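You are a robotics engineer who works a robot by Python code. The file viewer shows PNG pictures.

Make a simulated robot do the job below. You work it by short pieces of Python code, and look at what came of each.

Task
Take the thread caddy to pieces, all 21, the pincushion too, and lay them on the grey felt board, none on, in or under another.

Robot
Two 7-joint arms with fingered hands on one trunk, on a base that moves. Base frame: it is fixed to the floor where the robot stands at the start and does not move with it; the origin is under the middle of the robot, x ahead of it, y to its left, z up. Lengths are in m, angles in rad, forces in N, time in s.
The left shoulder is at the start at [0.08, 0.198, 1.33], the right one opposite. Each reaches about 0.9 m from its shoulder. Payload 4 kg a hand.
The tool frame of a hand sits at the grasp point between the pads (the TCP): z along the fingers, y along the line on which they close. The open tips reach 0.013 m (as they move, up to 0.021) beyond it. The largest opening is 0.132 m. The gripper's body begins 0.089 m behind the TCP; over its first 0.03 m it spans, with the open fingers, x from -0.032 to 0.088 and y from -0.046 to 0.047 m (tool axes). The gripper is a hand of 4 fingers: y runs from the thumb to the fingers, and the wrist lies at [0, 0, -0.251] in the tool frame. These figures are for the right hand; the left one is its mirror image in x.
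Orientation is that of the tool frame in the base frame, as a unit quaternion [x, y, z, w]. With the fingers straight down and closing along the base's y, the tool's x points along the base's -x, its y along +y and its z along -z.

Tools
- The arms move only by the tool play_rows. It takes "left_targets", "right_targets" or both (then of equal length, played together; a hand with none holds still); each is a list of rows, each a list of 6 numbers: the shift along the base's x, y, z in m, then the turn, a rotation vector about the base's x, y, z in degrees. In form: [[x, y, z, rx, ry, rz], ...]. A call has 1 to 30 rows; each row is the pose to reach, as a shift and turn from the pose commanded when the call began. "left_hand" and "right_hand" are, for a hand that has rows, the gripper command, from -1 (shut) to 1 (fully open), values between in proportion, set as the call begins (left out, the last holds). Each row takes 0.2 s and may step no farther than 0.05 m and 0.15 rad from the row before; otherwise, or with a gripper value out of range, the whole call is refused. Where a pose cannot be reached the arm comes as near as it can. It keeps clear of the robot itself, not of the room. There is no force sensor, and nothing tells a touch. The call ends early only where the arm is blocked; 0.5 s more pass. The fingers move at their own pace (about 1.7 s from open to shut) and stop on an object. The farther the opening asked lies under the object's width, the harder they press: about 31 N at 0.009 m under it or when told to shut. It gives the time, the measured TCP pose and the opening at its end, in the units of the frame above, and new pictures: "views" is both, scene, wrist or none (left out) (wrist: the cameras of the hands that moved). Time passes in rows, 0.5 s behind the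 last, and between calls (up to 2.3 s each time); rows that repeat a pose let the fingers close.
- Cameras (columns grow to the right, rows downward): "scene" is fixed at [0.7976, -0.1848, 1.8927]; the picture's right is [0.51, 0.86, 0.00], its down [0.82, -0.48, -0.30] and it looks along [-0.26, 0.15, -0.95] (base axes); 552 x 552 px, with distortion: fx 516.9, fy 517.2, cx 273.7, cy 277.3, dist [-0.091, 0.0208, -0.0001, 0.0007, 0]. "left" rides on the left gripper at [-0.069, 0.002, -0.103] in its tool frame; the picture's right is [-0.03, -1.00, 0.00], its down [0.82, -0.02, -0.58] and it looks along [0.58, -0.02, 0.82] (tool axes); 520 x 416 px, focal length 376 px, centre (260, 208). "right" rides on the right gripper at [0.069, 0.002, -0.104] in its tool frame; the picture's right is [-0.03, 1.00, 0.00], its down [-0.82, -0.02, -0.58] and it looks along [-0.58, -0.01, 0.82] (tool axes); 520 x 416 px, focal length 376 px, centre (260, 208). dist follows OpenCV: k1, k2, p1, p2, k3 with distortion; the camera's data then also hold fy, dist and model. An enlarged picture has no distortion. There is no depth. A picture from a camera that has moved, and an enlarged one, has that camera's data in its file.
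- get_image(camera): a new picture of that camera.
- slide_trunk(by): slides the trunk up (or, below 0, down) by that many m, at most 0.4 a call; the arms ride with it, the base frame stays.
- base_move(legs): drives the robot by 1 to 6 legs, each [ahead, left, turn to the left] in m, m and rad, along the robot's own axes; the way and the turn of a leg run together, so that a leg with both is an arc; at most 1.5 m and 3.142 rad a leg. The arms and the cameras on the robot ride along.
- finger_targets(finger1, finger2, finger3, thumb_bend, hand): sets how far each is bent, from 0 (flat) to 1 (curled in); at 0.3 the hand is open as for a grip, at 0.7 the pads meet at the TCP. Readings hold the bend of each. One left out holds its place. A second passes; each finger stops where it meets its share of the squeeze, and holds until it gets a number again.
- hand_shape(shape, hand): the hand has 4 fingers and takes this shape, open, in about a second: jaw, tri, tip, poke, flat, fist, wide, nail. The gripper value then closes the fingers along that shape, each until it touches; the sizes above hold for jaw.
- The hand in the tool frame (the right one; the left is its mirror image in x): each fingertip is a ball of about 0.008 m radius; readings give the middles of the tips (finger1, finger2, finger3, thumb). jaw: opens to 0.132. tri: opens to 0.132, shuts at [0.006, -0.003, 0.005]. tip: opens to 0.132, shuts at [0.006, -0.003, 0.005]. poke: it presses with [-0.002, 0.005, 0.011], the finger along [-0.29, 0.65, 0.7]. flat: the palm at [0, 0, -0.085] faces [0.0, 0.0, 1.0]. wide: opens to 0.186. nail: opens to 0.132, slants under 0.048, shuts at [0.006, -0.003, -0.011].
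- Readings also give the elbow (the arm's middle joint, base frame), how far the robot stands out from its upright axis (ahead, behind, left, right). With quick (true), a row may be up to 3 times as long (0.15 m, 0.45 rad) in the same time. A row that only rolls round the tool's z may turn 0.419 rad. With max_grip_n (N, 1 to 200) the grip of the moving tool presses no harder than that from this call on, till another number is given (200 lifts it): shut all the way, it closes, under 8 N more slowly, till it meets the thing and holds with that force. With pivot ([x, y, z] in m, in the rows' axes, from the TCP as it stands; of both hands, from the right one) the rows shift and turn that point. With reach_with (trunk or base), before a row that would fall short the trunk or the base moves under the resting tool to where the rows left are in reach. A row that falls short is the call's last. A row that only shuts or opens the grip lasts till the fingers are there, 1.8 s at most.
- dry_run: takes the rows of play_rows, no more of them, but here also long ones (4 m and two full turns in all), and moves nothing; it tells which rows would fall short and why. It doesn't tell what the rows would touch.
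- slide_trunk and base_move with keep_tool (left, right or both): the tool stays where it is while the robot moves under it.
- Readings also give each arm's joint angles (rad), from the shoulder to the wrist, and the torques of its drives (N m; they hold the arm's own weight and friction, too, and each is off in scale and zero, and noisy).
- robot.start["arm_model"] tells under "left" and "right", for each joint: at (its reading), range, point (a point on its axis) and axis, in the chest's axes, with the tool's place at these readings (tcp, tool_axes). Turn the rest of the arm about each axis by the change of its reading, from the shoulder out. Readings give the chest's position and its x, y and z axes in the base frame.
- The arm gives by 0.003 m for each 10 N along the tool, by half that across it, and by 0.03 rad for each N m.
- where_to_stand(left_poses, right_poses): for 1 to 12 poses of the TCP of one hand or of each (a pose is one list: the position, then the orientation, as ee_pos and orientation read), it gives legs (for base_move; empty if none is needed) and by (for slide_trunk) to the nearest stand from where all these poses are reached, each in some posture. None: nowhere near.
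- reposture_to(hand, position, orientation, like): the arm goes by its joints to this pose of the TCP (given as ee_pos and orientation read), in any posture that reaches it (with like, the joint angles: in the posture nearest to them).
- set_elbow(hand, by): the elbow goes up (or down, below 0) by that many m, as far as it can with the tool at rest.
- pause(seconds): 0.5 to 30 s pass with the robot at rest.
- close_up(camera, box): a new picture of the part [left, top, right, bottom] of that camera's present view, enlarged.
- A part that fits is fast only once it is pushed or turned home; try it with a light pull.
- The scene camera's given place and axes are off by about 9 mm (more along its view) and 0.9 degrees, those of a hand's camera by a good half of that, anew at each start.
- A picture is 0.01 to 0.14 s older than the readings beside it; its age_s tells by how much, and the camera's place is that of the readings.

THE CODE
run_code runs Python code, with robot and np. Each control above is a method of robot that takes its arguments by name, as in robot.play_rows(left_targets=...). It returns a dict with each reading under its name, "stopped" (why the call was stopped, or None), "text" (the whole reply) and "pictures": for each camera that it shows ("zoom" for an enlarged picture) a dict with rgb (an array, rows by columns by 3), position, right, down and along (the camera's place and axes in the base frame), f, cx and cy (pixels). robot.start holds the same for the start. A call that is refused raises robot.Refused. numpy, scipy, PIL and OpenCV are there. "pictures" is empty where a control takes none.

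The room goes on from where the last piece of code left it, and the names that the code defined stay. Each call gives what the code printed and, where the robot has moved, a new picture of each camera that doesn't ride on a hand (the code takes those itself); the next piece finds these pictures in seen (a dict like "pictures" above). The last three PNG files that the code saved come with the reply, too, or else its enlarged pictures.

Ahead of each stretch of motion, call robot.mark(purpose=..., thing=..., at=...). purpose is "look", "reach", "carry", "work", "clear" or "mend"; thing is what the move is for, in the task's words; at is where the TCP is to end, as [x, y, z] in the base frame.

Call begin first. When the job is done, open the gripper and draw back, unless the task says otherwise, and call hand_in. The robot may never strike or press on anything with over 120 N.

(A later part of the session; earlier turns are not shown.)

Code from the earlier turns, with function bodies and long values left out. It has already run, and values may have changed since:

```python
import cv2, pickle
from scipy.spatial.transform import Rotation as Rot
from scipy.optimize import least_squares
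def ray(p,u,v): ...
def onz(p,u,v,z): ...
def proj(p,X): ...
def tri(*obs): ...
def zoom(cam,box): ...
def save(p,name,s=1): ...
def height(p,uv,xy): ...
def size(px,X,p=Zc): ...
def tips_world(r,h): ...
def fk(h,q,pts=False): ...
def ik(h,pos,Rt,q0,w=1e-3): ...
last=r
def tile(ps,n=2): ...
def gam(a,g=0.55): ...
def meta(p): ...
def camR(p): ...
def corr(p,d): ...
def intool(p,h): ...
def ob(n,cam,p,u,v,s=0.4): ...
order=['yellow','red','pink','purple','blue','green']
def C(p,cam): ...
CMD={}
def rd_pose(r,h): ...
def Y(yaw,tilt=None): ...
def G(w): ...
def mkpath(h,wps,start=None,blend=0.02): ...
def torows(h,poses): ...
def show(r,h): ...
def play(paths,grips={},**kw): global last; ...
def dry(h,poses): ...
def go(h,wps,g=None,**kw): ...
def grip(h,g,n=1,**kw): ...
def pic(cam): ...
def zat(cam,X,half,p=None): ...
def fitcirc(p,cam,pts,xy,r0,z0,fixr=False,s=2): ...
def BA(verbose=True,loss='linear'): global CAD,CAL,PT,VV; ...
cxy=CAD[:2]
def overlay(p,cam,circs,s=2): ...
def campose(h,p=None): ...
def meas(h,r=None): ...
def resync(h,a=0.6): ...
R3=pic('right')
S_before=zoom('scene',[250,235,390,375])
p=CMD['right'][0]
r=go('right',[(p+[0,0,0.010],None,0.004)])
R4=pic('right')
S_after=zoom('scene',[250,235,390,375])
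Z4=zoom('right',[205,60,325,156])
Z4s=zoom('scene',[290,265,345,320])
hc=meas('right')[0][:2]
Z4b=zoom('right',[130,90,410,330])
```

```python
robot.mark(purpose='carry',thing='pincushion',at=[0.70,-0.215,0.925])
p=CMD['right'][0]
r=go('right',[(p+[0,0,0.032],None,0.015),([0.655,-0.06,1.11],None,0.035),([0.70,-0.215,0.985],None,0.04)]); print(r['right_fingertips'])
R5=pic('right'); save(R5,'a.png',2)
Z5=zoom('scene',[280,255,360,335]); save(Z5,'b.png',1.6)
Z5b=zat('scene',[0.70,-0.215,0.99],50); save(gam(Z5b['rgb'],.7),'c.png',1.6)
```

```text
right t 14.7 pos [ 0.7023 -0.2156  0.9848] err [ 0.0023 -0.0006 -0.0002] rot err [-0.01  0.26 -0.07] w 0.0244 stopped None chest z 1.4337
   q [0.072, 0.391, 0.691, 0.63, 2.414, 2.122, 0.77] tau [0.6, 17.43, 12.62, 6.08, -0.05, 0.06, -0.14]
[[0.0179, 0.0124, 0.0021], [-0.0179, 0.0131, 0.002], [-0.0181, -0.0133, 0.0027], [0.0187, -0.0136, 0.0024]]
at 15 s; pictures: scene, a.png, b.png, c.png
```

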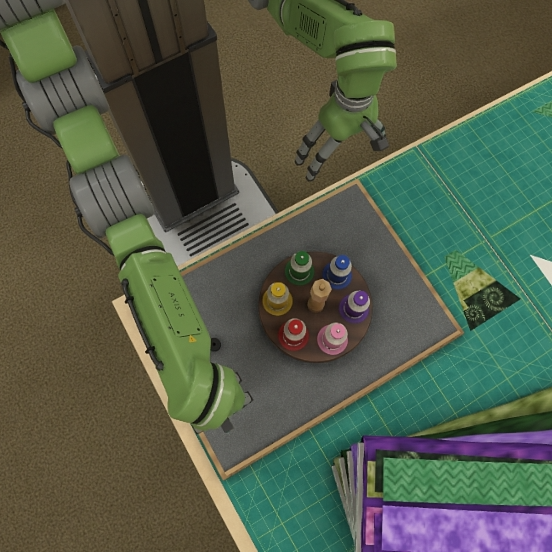

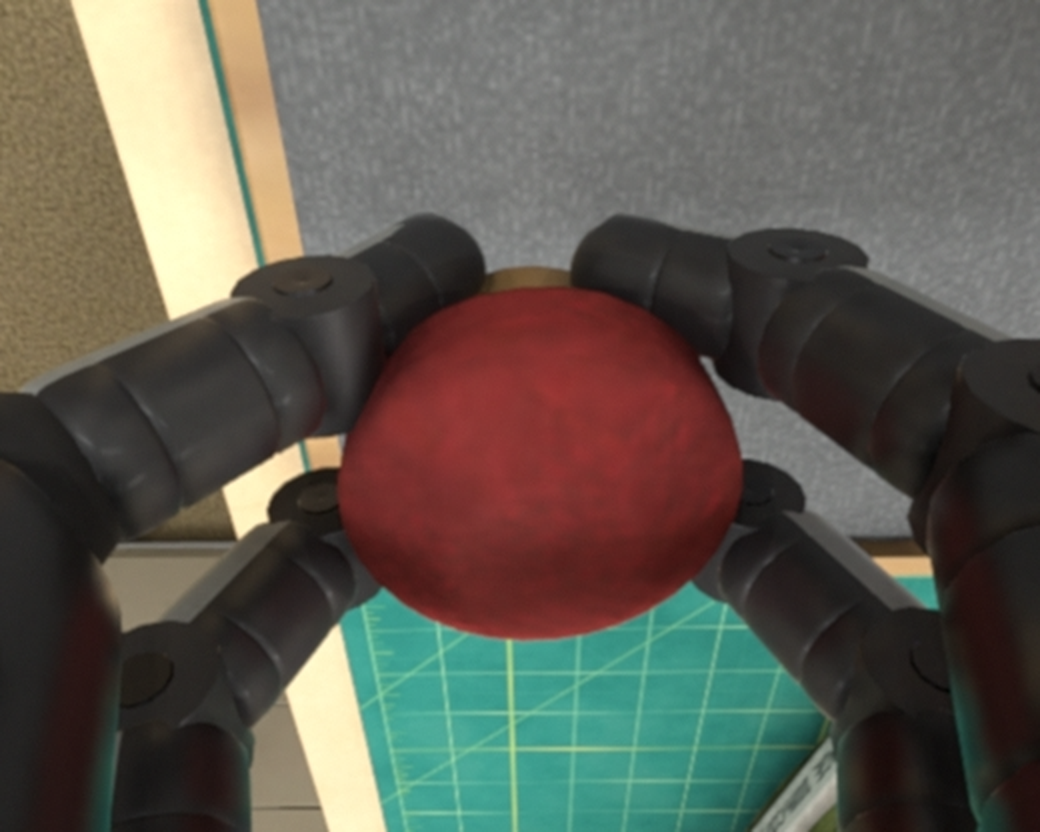

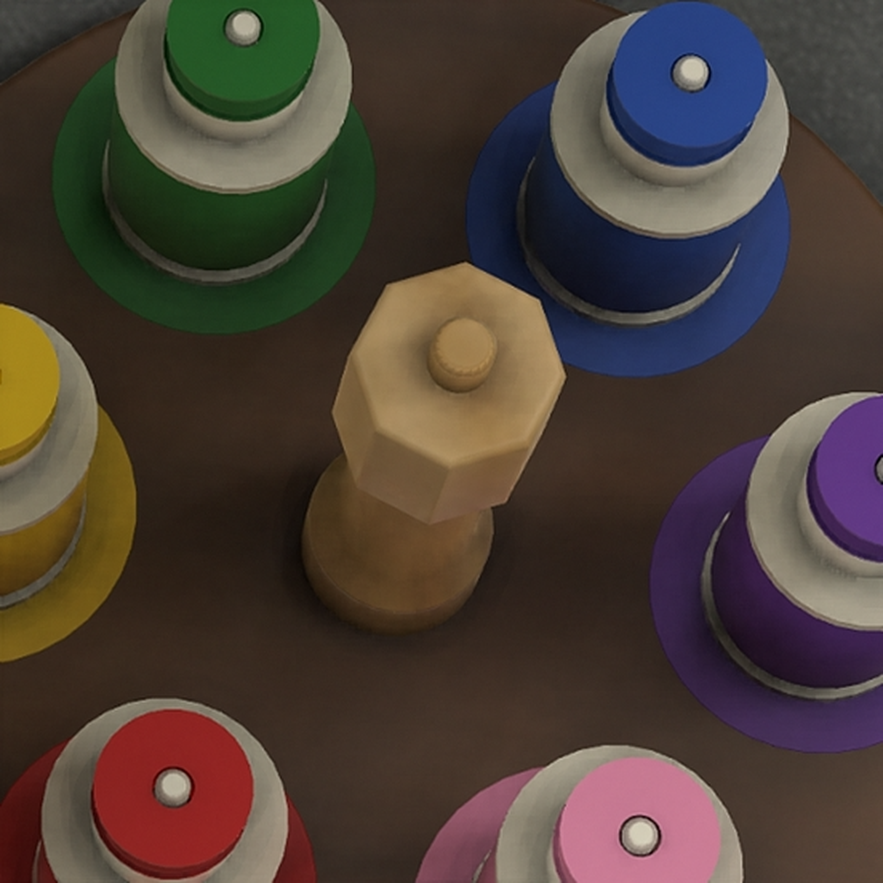

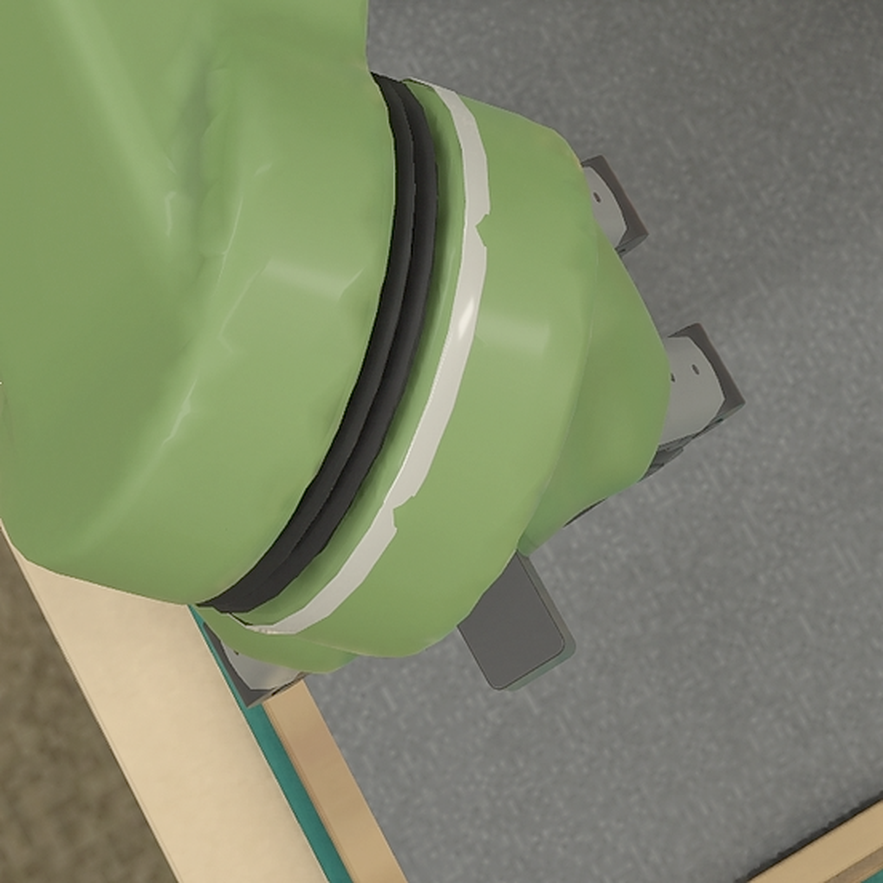

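```python
resync('right',0.5)
go('right',[([0.70,-0.207,0.94],Y(0),0.025),([0.70,-0.207,0.9262],Y(0),0.008)])
robot.mark(purpose='clear',thing='pincushion',at=[0.70,-0.207,1.0])
r=grip('right',G(0.064),1); print(r['right_fingertips'])
R6=pic('right'); save(R6,'a.png',2)
```

```text
resync right [ 0.0013 -0.0005  0.0002] [0.04 0.16 0.  ]
right t 16.1 pos [ 0.7012 -0.2075  0.9265] err [ 0.0012 -0.0005  0.0003] rot err [ 0.11  0.23 -0.  ] w 0.0241 stopped None chest z 1.4337
   q [0.056, 0.447, 0.51, 0.62, 2.524, 1.92, 0.894] tau [0.49, 17.08, 12.23, 6.51, -0.02, 0.05, -0.08]
right t 17.6 pos [ 0.7011 -0.2076  0.9267] err [ 0.0011 -0.0006  0.0005] rot err [ 0.11  0.23 -0.  ] w 0.0634 stopped None chest z 1.4337
   q [0.056, 0.445, 0.511, 0.62, 2.524, 1.922, 0.894] tau [0.99, 17.76, 11.52, 6.33, 0.08, 0.01, -0.1]
[[0.0177, 0.0402, 0.0042], [-0.0177, 0.0396, 0.0054], [-0.018, -0.0388, 0.0054], [0.0191, -0.0404, 0.0049]]
at 18 s; pictures: scene, a.png
```

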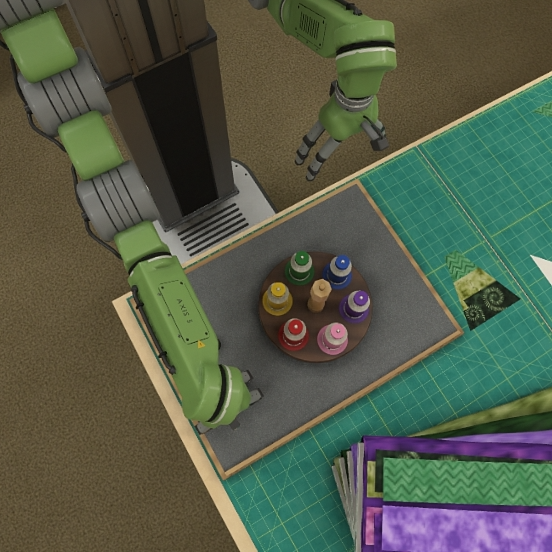

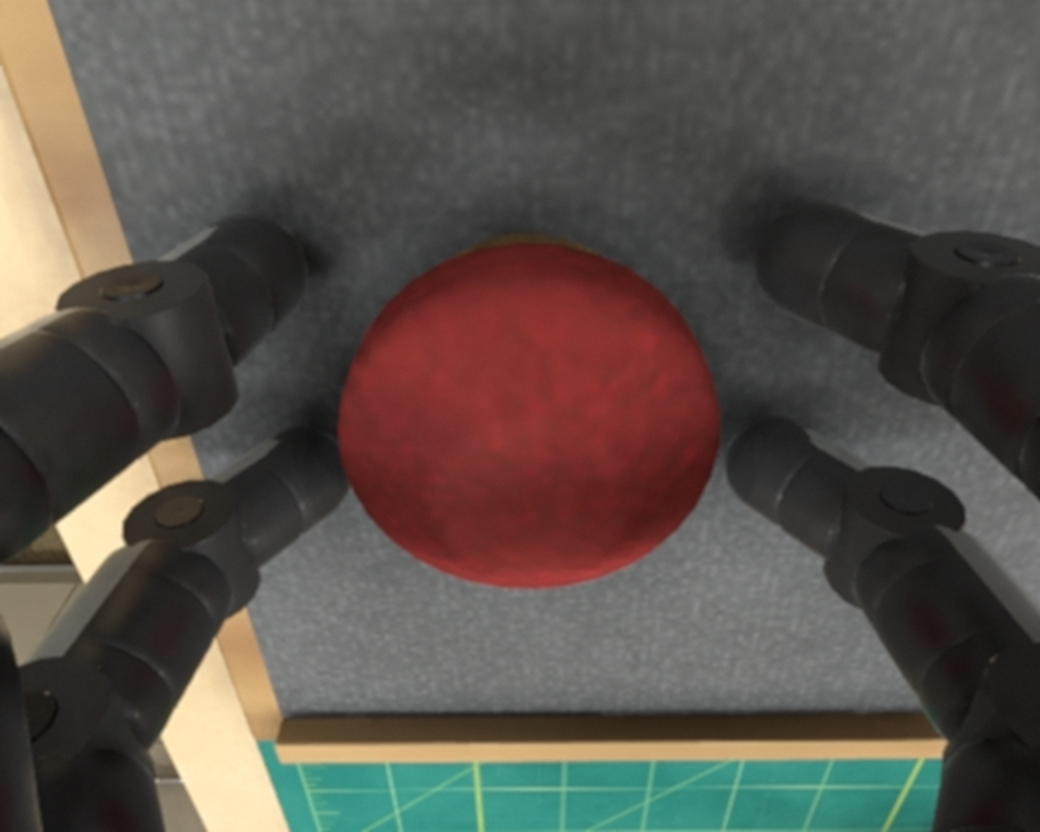

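```python
Z6=zoom('right',[190,100,340,220]); print('cup on felt',fitcirc(R6,'right',[(530,234),(480,246),(590,250)],meas('right')[0][:2],.0197,.911,True))
ps=mkpath('right',[([0.70,-0.207,0.975],Y(0),0.025),([0.675,-0.13,1.075],Y(-40),0.04),([*cxy,1.088],Y(-108),0.04)])
print(len(ps),dry('right',ps))
k=3
robot.mark(purpose='reach',thing='knob of the thread caddy',at=[cxy[0],cxy[1],1.033])
play({'right':ps},{'right':G(0.062)})
resync('right',0.5)
R7=pic('right'); save(R7,'a.png',2)
Z7=zat('right',[*cxy,1.03],85); save(overlay(Z7,'right',[(*cxy,1.046,.0167),(*cxy,1.058,.005),(*cxy,1.008,.0167)]),'b.png')
```

```text
cup on felt (array([0.0197, 0.9114]), np.float64(0.0008))
17 every row is in reach
right t 22.2 pos [0.6262 0.0326 1.0886] err [-0.0004  0.0005  0.0006] rot err [-0.16  0.03  0.18] w 0.0623 stopped None chest z 1.4309
   q [-0.428, 0.281, 0.897, 0.848, 1.957, 2.738, 2.697] tau [0.19, 16.49, 11.71, 6.12, 0.12, 0.03, -0.16]
   resync right [-0.0012  0.0002  0.0006] [-0.23  0.01  0.25]
at 22 s; pictures: scene, a.png, b.png
```

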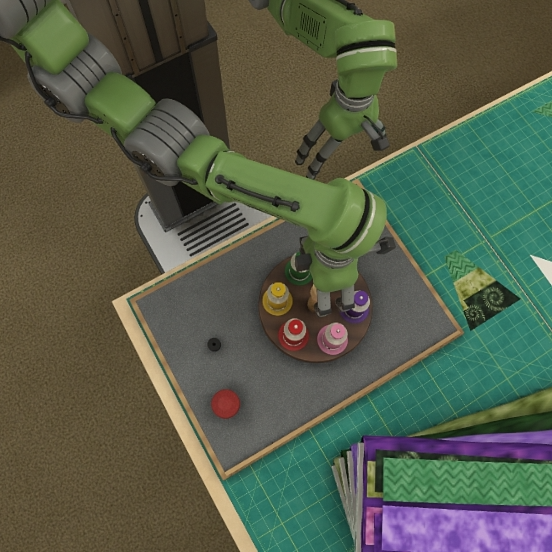

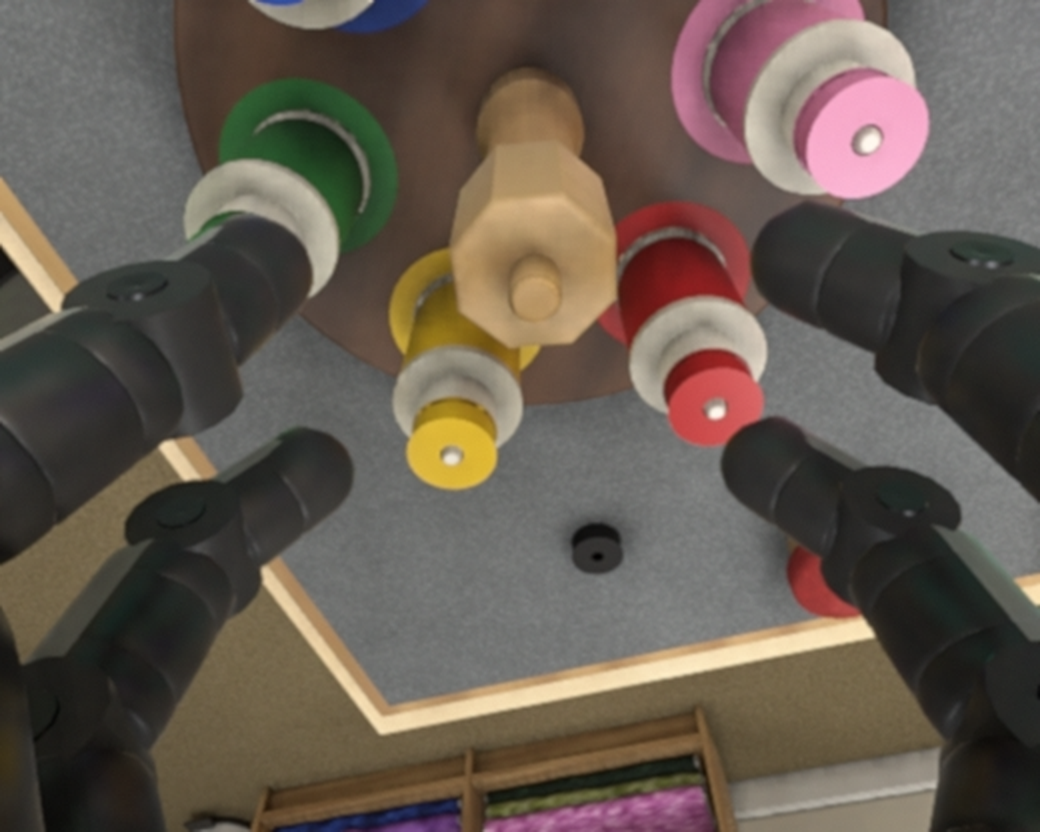

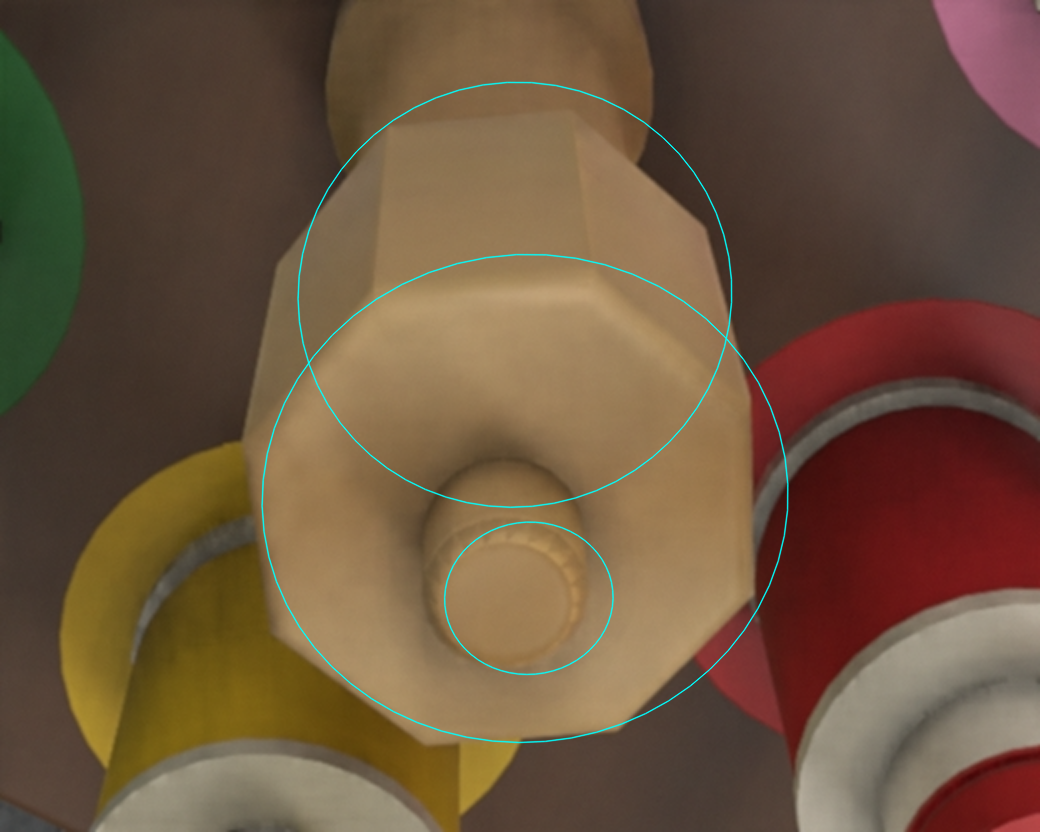

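```python
def hole_center(p,cam,X,rad=0.011):
    """centre of a bright pin tip near the predicted point"""
    pc=C(p,cam); u,v=proj(pc,X); s=p['f']/np.dot(np.array(X)-pc['position'],pc['along'])
    g=p['rgb'].astype(float).min(2); yy,xx=np.mgrid[:g.shape[0],:g.shape[1]]
    m=((xx+.5-u)**2+(yy+.5-v)**2<(0.006*s)**2); t=g[m].max()*0.93
    w=m&(g>t); return np.array([xx[w].mean()+.5,yy[w].mean()+.5]),np.array([u,v])
zs=[]
for k in ('pink','red','yellow'):
    z=zat('right',PT[k],44,R7); c,pr=hole_center(z,'right',PT[k]); print(k,c,pr); ob(k,'right',z,*c,.4)
    im=z['rgb'].copy(); cv2.drawMarker(im,tuple(np.round(c-.5).astype(int)),(0,0,255),0,14); zs.append(im)
zb_=zat('right',PT['blk'],44,R7); zs.append(gam(zb_['rgb'])); print(proj(C(zb_,'right'),PT['blk']))
save(tile(zs),'a.png')
ob('spig','right',Z7,507/2,602/2,.3); ob('spig','scene',Z5,464/1.6,346/1.6,.15)
ob('blk','right',R7,597.5/2,556/2,.5)
BA()
```

```text
pink [249.4699 210.1804] [259.4493 206.5253]
red [252.0833 215.9836] [260.3972 207.3014]
yellow [247.6672 217.2636] [258.7027 207.3181]
[262.5438 208.1587]
groups [(10.9, 76), (7.6, 15), (15.2, 16), (5.0, 10), (9.9, 28), (8.1, 36)]
cost 56.674116258532514 100
{'scene': array([ 0.0058, -0.0067,  0.0011,  0.0021,  0.0142,  0.004 ]), 'right': array([-0.0018, -0.0006,  0.0122,  0.0019, -0.0058,  0.0003]), 'left': array([-0.0013, -0.0013,  0.0011,  0.0005, -0.0008, -0.0023])} 
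sd [0.0027 0.0032 0.002  0.0032 0.0027 0.0019 0.0004 0.0007 0.0009 0.0018 0.002  0.0015 0.0009 0.001  0.001  0.0053 0.0055 0.0018]
caddy [ 0.6261  0.0325  0.074  -2.215   1.0152  0.9381] [0.0005 0.0004 0.0002 0.0019 0.0012 0.0017]
fx [ 0.0086 -0.     -0.0005  0.0085  0.0006 -0.0035  0.0086 -0.0043 -0.0213]
blk [ 0.5903 -0.1718  0.9228]
cNL [0.4439 0.2557 0.9122]
cNR [ 0.4346 -0.2634  0.9122]
spig [0.6261 0.0325 1.0578]
yellow [ 0.5817 -0.0266  1.0152]
red [ 0.6552 -0.0355  1.0152]
pink [0.6996 0.0236 1.0152]
purple [0.6706 0.0917 1.0152]
blue [0.5971 0.1006 1.0152]
green [0.5527 0.0414 1.0152]
left [0.5075 0.1968 1.1892] [ 0.0002  0.0003  0.0002 -0.0001  0.0001  0.    ]
right [ 0.2852 -0.1529  1.0911] [-0.      0.0001  0.     -0.     -0.     -0.    ]
right [ 0.3752 -0.1338  1.1885] [ 0.0007  0.0008 -0.0006 -0.0003  0.0003  0.0003]
right [0.4705 0.0285 1.1938] [ 0.0006 -0.001  -0.0007  0.0003  0.0003 -0.0003]
right [0.5555 0.0336 1.1769] [-0.0005  0.0001  0.0001  0.     -0.0001 -0.    ]
right [0.6475 0.0975 1.192 ] [ 0.0006 -0.0004  0.0007  0.0001 -0.0001  0.0004]
at 22 s; pictures: a.png
```

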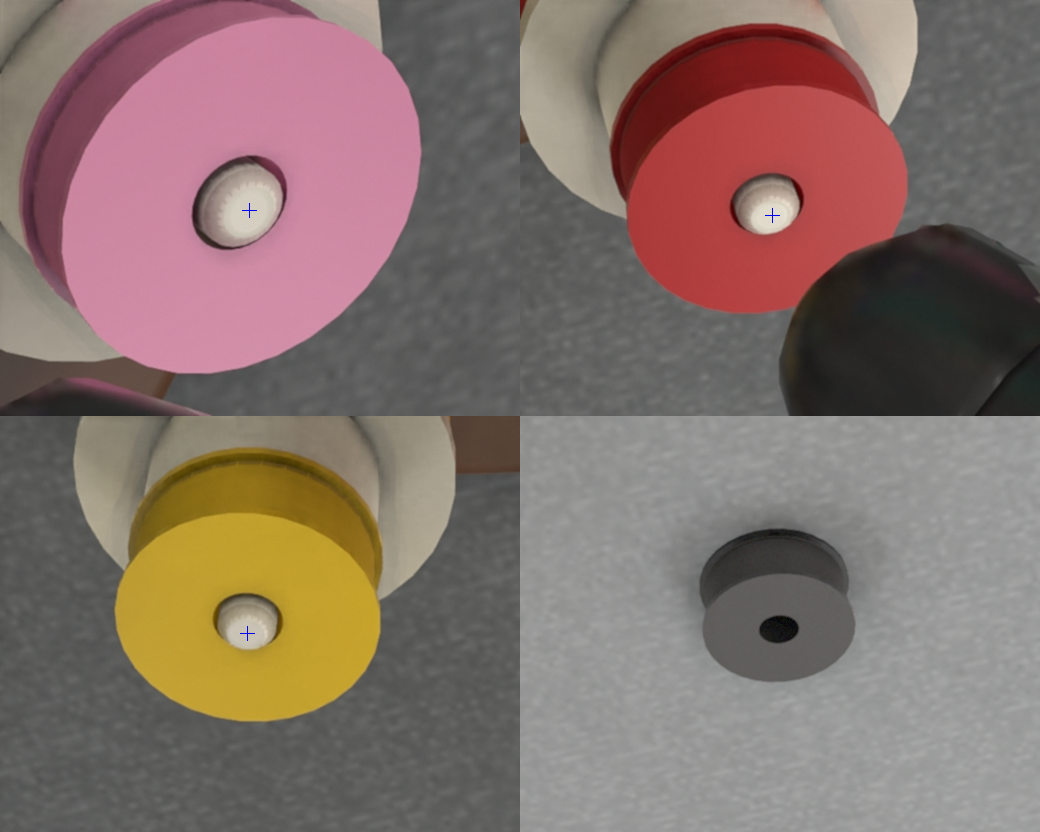

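```python
cxy=CAD[:2].copy()
def tool_at(h,p,uv,z):
    X=onz(C(p,h),uv[0],uv[1],z); return X-campose(h,p)[0]
off=tool_at('right',Z7,(507/2,602/2),1.0578); print(off)
kxy=CMD['right'][0][:2]+off[:2]; print(kxy)
go('right',[([*kxy,1.034],Y(-108),0.025)],g=G(0.05))
r=grip('right',-1,1,max_grip_n=28); print(r['right_fingertips'],r['right_bend'])
R8=pic('right'); S8=zoom('scene',[250,235,390,375])
robot.mark(purpose='work',thing='knob of the thread caddy',at=[kxy[0],kxy[1],1.035])
ps=[(np.r_[kxy,1.034+0.0001*i],Y(-108+5*i)) for i in range(1,7)]
r=play({'right':ps}); print(r['right_fingertips'])
R9=pic('right'); S9=zoom('scene',[250,235,390,375])
save(tile([R8,R9]),'a.png',1.5); save(tile([S8,S9]),'b.png',1.3)
```

```text
[ 0.0007  0.0005 -0.0308]
[0.6267 0.0326]
right t 23.4 pos [0.628  0.0322 1.0337] err [ 0.0013 -0.0004 -0.0003] rot err [ 0.16 -0.03 -0.39] w 0.0492 stopped None chest z 1.4309
   q [-0.426, 0.309, 0.651, 1.0, 2.114, 2.559, 2.859] tau [0.39, 16.33, 12.42, 6.54, 0.16, -0.04, -0.08]
right t 25.3 pos [0.6281 0.0318 1.0332] err [ 0.0014 -0.0008 -0.0008] rot err [ 0.23 -0.12 -0.23] w 0.0103 stopped None chest z 1.4309
   q [-0.424, 0.307, 0.651, 1.002, 2.115, 2.557, 2.857] tau [-0.25, 16.98, 12.57, 6.94, 0.64, 0.44, -0.02]
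[[0.0182, 0.0133, 0.0046], [-0.0177, 0.0086, 0.0042], [-0.0184, -0.0094, 0.0043], [0.0205, -0.0129, 0.0051]] [0.67, 0.7, 0.7, 0.67]
right t 26.9 pos [0.6293 0.0306 1.0316] err [ 0.0026 -0.002  -0.003 ] rot err [-0.22 -0.27 -0.64] w 0.0061 stopped None chest z 1.4294
   q [-0.428, 0.274, 0.726, 0.937, 2.143, 2.508, 2.379] tau [-0.86, 18.54, 14.21, 7.63, 1.18, 1.02, -0.43]
[[0.0183, 0.0135, 0.0039], [-0.0178, 0.002, 0.0021], [-0.0182, -0.0079, 0.0031], [0.024, -0.004, 0.002]]
at 27 s; pictures: scene, a.png, b.png
```

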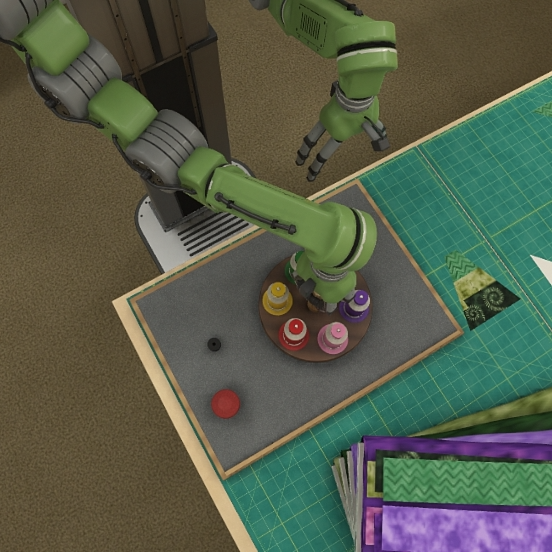

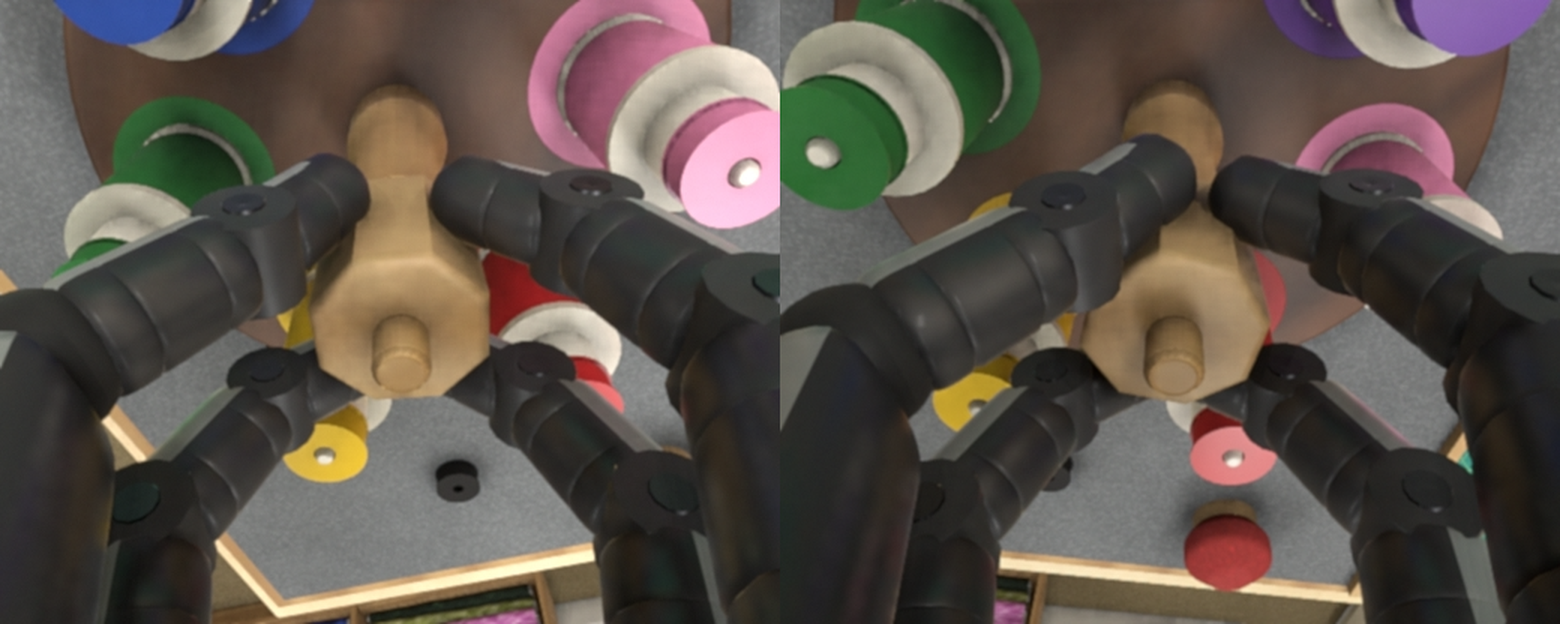

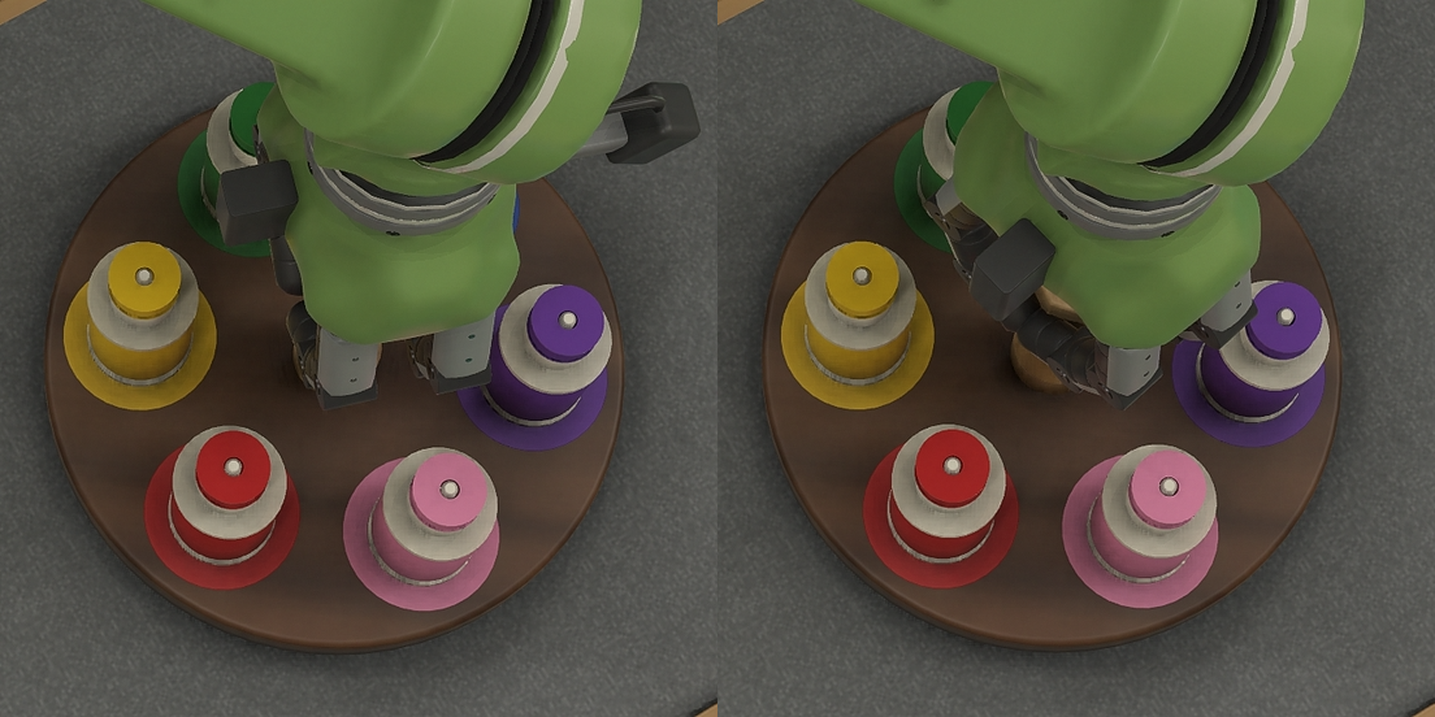

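```python
Z9=zoom('right',[190,140,340,280]); save(gam(Z9['rgb'],.8),'a.png',2)
Z9s=zoom('scene',[290,265,345,320]); save(gam(Z9s['rgb'],.7),'b.png',1.6)
print(meta(Z9)); print(last['text'])
```

```text
{'position': array([0.616 , 0.0992, 1.135 ]), 'right': array([0.9851, 0.1721, 0.0046]), 'down': array([ 0.1373, -0.8017,  0.5818]), 'along': array([ 0.1039, -0.5725, -0.8133]), 'f': 1117.8, 'cx': 245.1, 'cy': 202.1, 'age_s': 0.03}
t: 26.9
left_ee_pos: [0.434, 0.1941, 1.0868]
left_orientation: [0.0, 1.0, -0.001, -0.002]
left_width: 0.1318
left_shape: jaw
left_bend: [0.3, 0.3, 0.3, 0.3]
left_fingertips: [[-0.0178, 0.0739, 0.0054], [0.0187, 0.074, 0.0055], [0.0173, -0.0743, 0.005], [-0.0186, -0.0749, 0.0045]]
left_joint angles: [-0.091, -1.052, 1.656, 1.447, 1.887, 2.817, -2.735]
left_joint torques: [0.07, 2.44, 10.78, 6.37, 0.03, 0.03, 0.03]
left_elbow: [0.1413, 0.2215, 1.2304]
right_ee_pos: [0.6293, 0.0306, 1.0316]
right_orientation: [0.634, 0.774, 0.0, 0.003]
right_width: 0.0061
right_shape: jaw
right_bend: [0.67, 0.73, 0.71, 0.7]
right_fingertips: [[0.0183, 0.0135, 0.0039], [-0.0178, 0.002, 0.0021], [-0.0182, -0.0079, 0.0031], [0.024, -0.004, 0.002]]
right_joint angles: [-0.428, 0.274, 0.726, 0.937, 2.143, 2.508, 2.379]
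right_joint torques: [-0.86, 18.54, 14.21, 7.63, 1.18, 1.02, -0.43]
right_elbow: [0.3503, -0.0926, 1.2074]
right joints allow a turn about the tool's z of: [0.873, -5.585]
trunk travel left (down, up): [-0.839, 0.001]
robot x, y, heading: [0.084, 0.0192, 0.0]
stands out: [0.602, 0.275, 0.275, 0.287]
chest position: [0.0891, 0.0201, 1.4294]
chest axes: [[1.0, 0.0001, -0.0036], [-0.0002, 1.0, -0.0005], [0.0036, 0.0005, 1.0]]
at 27 s; pictures: a.png, b.png
```

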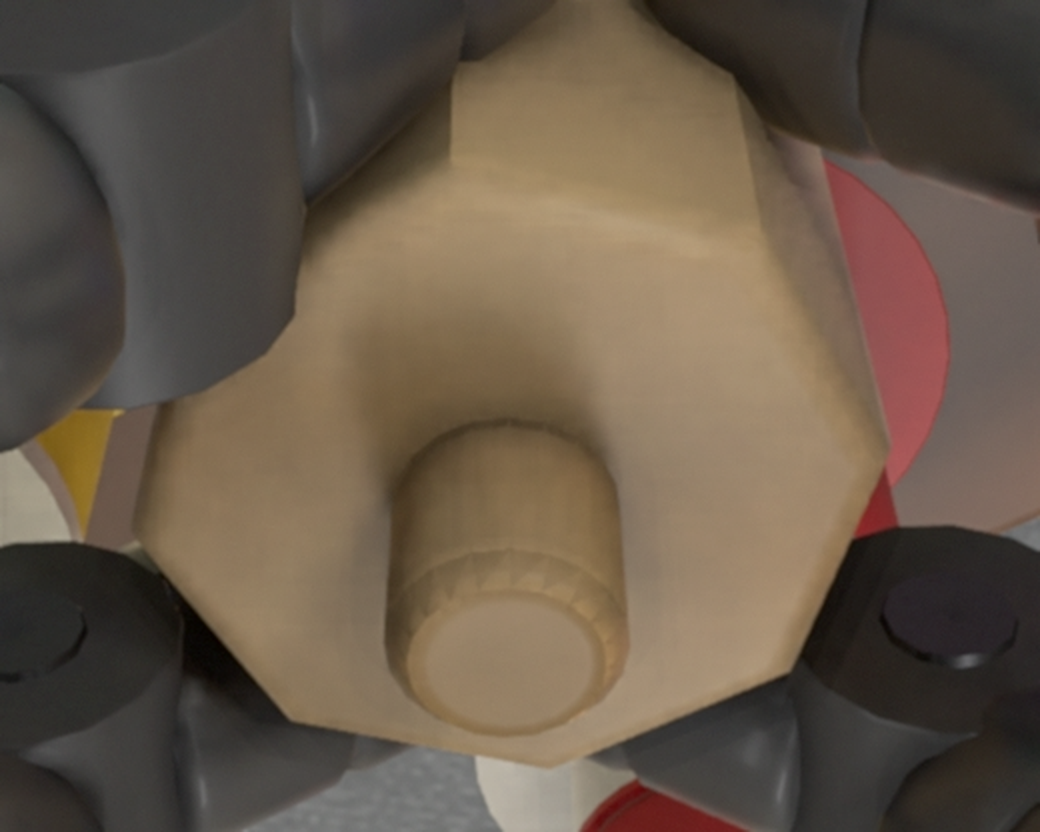

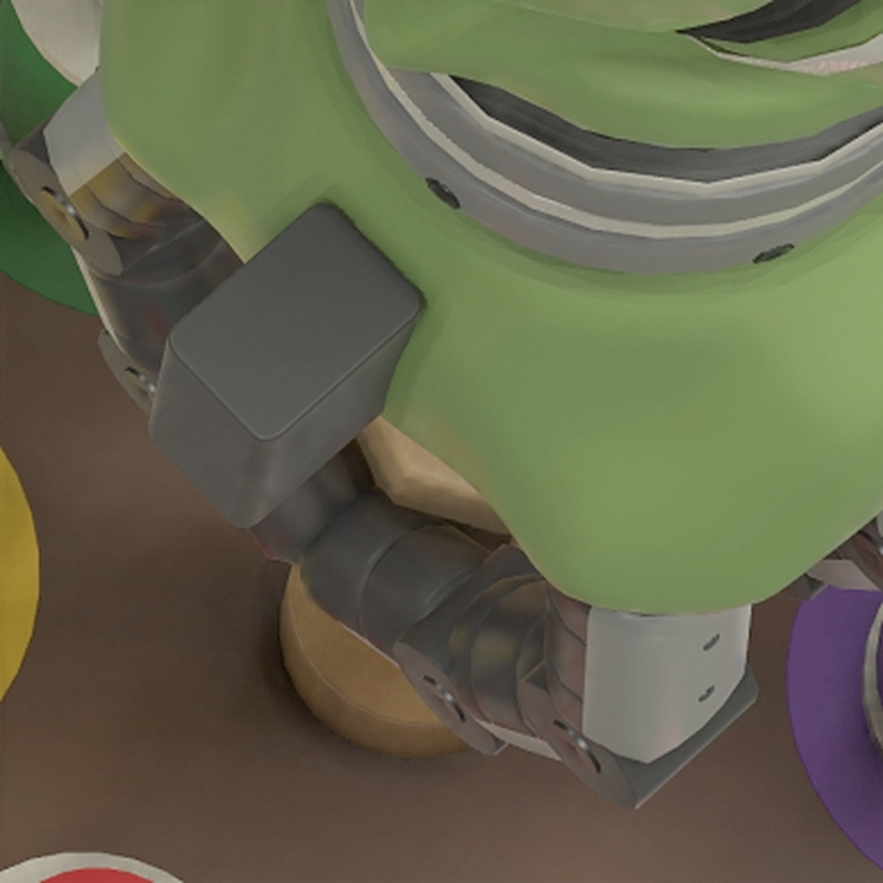

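```python
def octfit(p,cam,pts,z0=1.045,r=0.0168):
    pc=C(p,cam); X=np.array([onz(pc,u/2,v/2,z0) for u,v in pts])
    def f(x):
        X=np.array([onz(pc,u/2,v/2,x[2]) for u,v in pts]); return np.linalg.norm(X[:,:2]-x[:2],axis=1)-r
    x=least_squares(f,[*X[:,:2].mean(0),z0],x_scale=.01).x
    X=np.array([onz(pc,u/2,v/2,x[2]) for u,v in pts]); a=np.degrees(np.arctan2(X[:,1]-x[1],X[:,0]-x[0]))
    return x,(a%45).round(1)
print(octfit(Z7,'right',[(375,289),(598,270),(751,400),(754,597),(616,732),(425,745),(273,635),(243,442)]))
print(octfit(Z9,'right',[(452,162),(760,228),(888,452),(790,672),(555,767),(290,721),(133,530)]))
```

```text
(array([0.6257, 0.0333, 1.0489]), array([8.2, 7.2, 9. , 7.8, 7.3, 8. , 8.6, 7.3]))
(array([0.6263, 0.0332, 1.0472]), array([17.3, 17.9, 17.8, 16.5, 17.9, 17.7, 16.5]))
at 27 s; pictures: none, as the robot has not moved
```

```python
def jac(h,q):
    p,R=fk(h,q); J=np.zeros((6,7))
    for i in range(7):
        dq=np.array(q,float); dq[i]+=1e-5; p2,R2=fk(h,dq)
        J[:3,i]=(p2-p)/1e-5; J[3:,i]=Rot.from_matrix(R2@R.T).as_rotvec()/1e-5
    return J
def wrench(h,q,tau,tau0):
    J=jac(h,q); s=np.array([.4,.4,.35,.3,.08,.08,.07])
    A=np.vstack([J.T/s[:,None],np.diag([1/30,1/30,1/30,1/.15,1/.15,1/2])]); b=np.r_[(np.array(tau)-tau0)/s,np.zeros(6)]
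    return np.linalg.lstsq(A,b,rcond=None)[0].round(2)
tau0=np.array([0.4,16.4,12.1,6.4,0.1,-0.0,-0.08])
print(wrench('right',last['right_joint angles'],last['right_joint torques'],tau0))
print(wrench('right',[-0.424, 0.307, 0.651, 1.002, 2.115, 2.557, 2.857],[-0.25, 16.98, 12.57, 6.94, 0.64, 0.44, -0.02],tau0))
print(wrench('right',[-0.426, 0.243, 0.942, 0.792, 2.082, 2.599, 0.935],[1.03, 18.42, 13.74, 7.04, -0.12, -0.48, 0.0],tau0))
def pins_scene(Z,keys=order,z=1.0152):
    out={}
    for k in keys:
        c,pr=hole_center(Z,'scene',PT[k]); out[k]=onz(C(Z,'scene'),*c,z)
    return out
a=pins_scene(S8,['yellow','red','pink','purple']); b=pins_scene(S9,['yellow','red','pink','purple'])
for k in a: print(k,a[k],(b[k]-a[k])*1000)
```

```text
[-4.86  1.27  6.87  0.16  0.11  0.34]
[-0.73  1.84  1.16  0.08  0.02 -0.06]
[ 3.43  0.51  1.61  0.01  0.03 -0.08]
yellow [ 0.5805 -0.0256  1.0152] [0.5109 0.3965 0.    ]
red [ 0.655  -0.0347  1.0152] [-0.2258  0.3228  0.    ]
pink [0.6996 0.024  1.0152] [-0.7604  0.8803  0.    ]
purple [0.6706 0.092  1.0152] [-1.1648  0.9402  0.    ]
at 27 s; pictures: none, as the robot has not moved
```

```python
ps=[(np.array([0.6285,0.0317,1.0325]),Y(-78+5*i)) for i in range(1,5)]
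r=play({'right':ps}); print(r['right_fingertips'])
print(wrench('right',last['right_joint angles'],last['right_joint torques'],tau0))
S10=zoom('scene',[250,235,390,375]); Z10=zoom('right',[190,140,340,280]); save(gam(Z10['rgb'],.8),'a.png',2)
R10=pic('right'); save(R10,'b.png',2)
b=pins_scene(S10,['yellow','red','pink','purple'])
for k in a: print(k,(b[k]-a[k])*1000)
```

```text
right t 28.1 pos [0.6304 0.0322 1.0324] err [ 0.0019  0.0005 -0.0001] rot err [-0.37 -0.19 -0.41] w 0.0062 stopped None chest z 1.4319
   q [-0.426, 0.257, 0.799, 0.848, 2.194, 2.442, 2.073] tau [0.47, 16.66, 13.33, 7.08, 0.06, 0.47, -0.05]
[[0.0183, 0.0135, 0.0039], [-0.0178, 0.002, 0.0021], [-0.0182, -0.0079, 0.0031], [0.0228, -0.0051, 0.0027]]
[-3.65 -1.78  4.26  0.01 -0.03 -0.02]
yellow [ 0.6181 -0.0385  0.    ]
red [0.545  0.8723 0.    ]
pink [-1.2219  1.9266  0.    ]
purple [-2.0447  0.9884  0.    ]
at 28 s; pictures: scene, a.png, b.png
```

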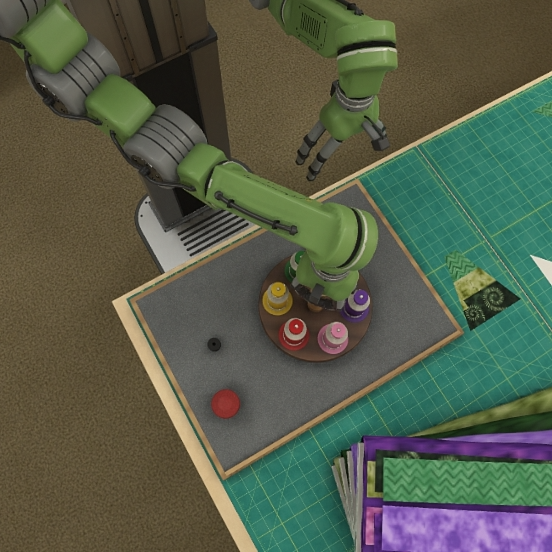

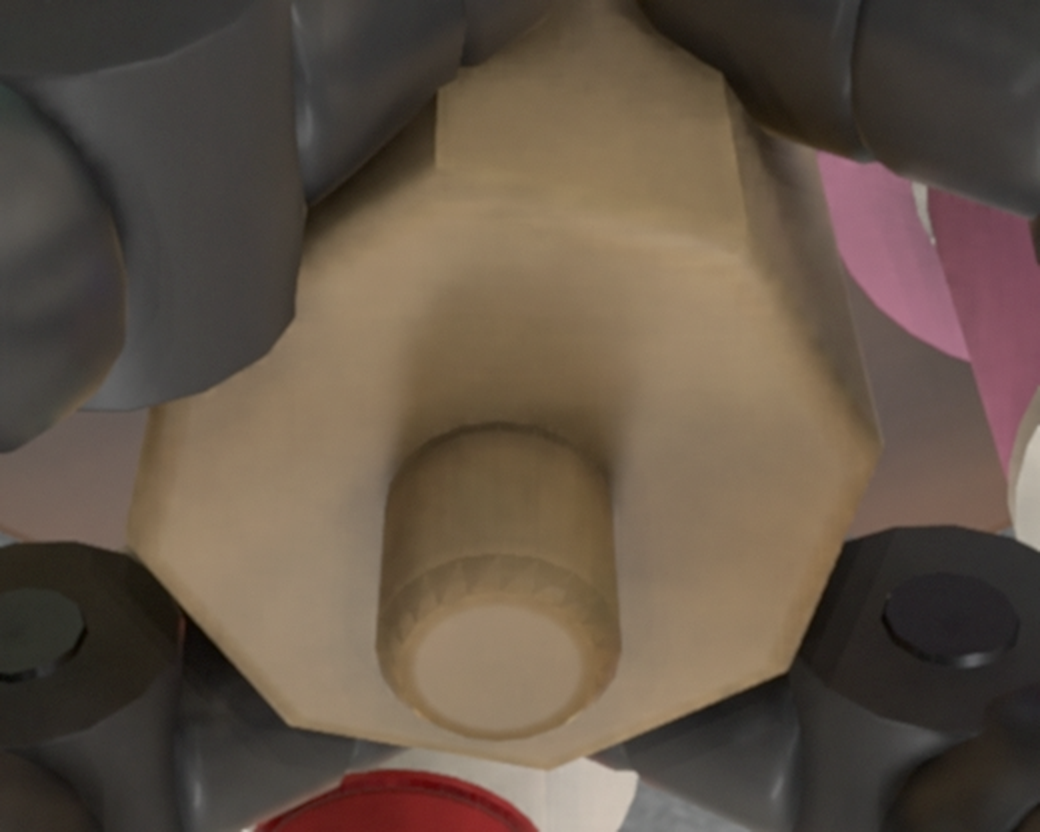

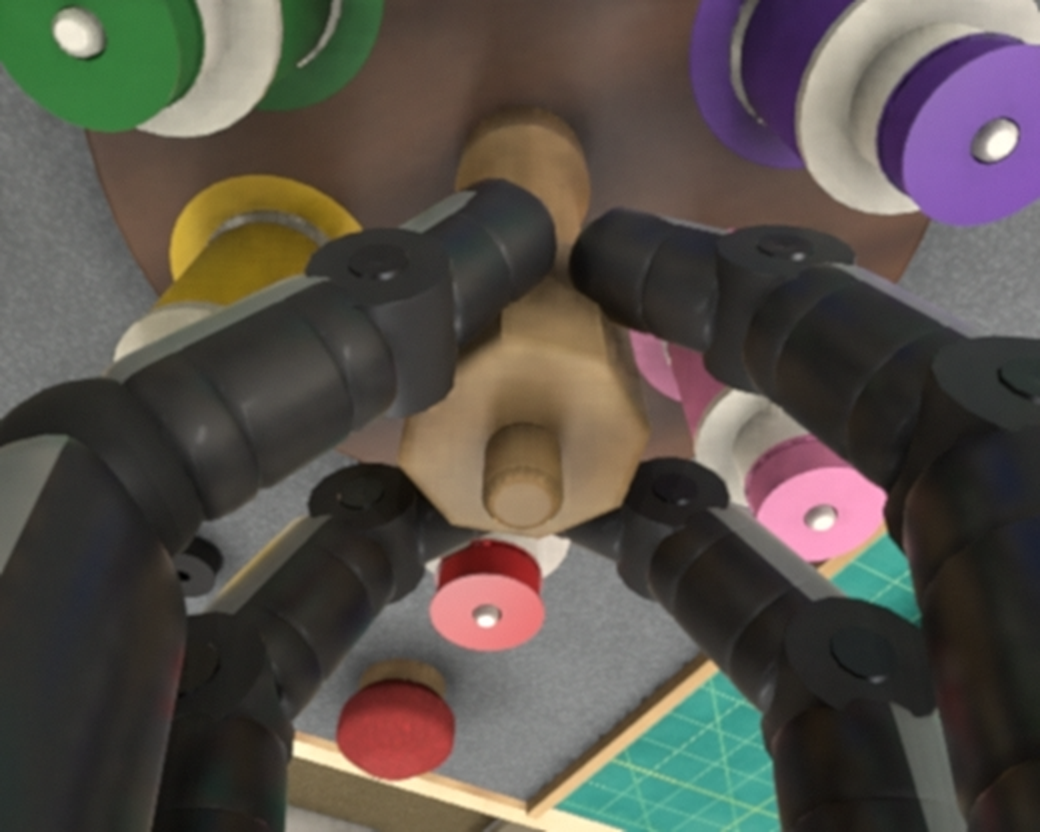

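```python
x,aa=octfit(Z10,'right',[(437,165),(748,238),(882,450),(787,672),(552,770),(290,725),(127,540)]); print(x,aa)
cp,cR=campose('right',Z10); kt=cR.inv().apply(x-cp); print('knob top in tool',kt)
a4=np.array([b[k][:2] for k in b]); print('caddy centre',(b['yellow'][:2]+b['purple'][:2])/2-(a['yellow'][:2]+a['purple'][:2])/2+cxy)
print(CMD['right'][0],meas('right')[0])
```

```text
[0.6251 0.0339 1.0466] [38.4 38.  39.4 37.9 39.  39.2 38.3]
knob top in tool [ 0.0027 -0.0018 -0.0154]
caddy centre [0.6254 0.033 ]
[0.6285 0.0317 1.0325] [0.6292 0.0323 1.0318]
at 28 s; pictures: none, as the robot has not moved
```

```python
AX=np.array([0.6255,0.0331])
def screw(y0,y1,z0,z1,step=8.3):
    n=int(np.ceil(abs(y1-y0)/step)); out=[]
    for i in range(1,n+1):
        y=y0+(y1-y0)*i/n; R=Y(y); o=R.apply([kt[0],kt[1],0])
        out.append((np.r_[AX-o[:2],z0+(z1-z0)*i/n],R))
    return out
def knobstate():
    Z=zoom('right',[190,140,340,280]); R=pic('right'); S=zoom('scene',[250,235,390,375])
    print(last['right_fingertips']); print('wrench',wrench('right',last['right_joint angles'],last['right_joint torques'],tau0),'tcp',meas('right')[0])
    save(gam(Z['rgb'],.8),'a.png',2); save(R,'b.png',2); save(S,'c.png',1.5); return Z,R,S
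ps=screw(-58,60,1.0325,1.0338); print(dry('right',ps))
play({'right':ps}); Z11,R11,S11=knobstate()
```

```text
every row is in reach
right t 31.4 pos [0.6262 0.037  1.0322] err [ 0.0009  0.0007 -0.0016] rot err [ 0.31 -0.08  0.1 ] w 0.0063 stopped None chest z 1.4319
   q [-0.435, 0.171, 1.096, 0.531, 2.339, 2.246, 0.152] tau [1.7, 17.2, 13.65, 6.77, -0.49, -0.01, -0.07]
[[0.0183, 0.0135, 0.0039], [-0.0178, 0.002, 0.0021], [-0.0182, -0.0079, 0.0031], [0.0228, -0.0051, 0.0027]]
wrench [-1.3  -3.36  3.84  0.01 -0.   -0.  ] tcp [0.6259 0.0368 1.0327]
at 31 s; pictures: scene, a.png, b.png, c.png
```

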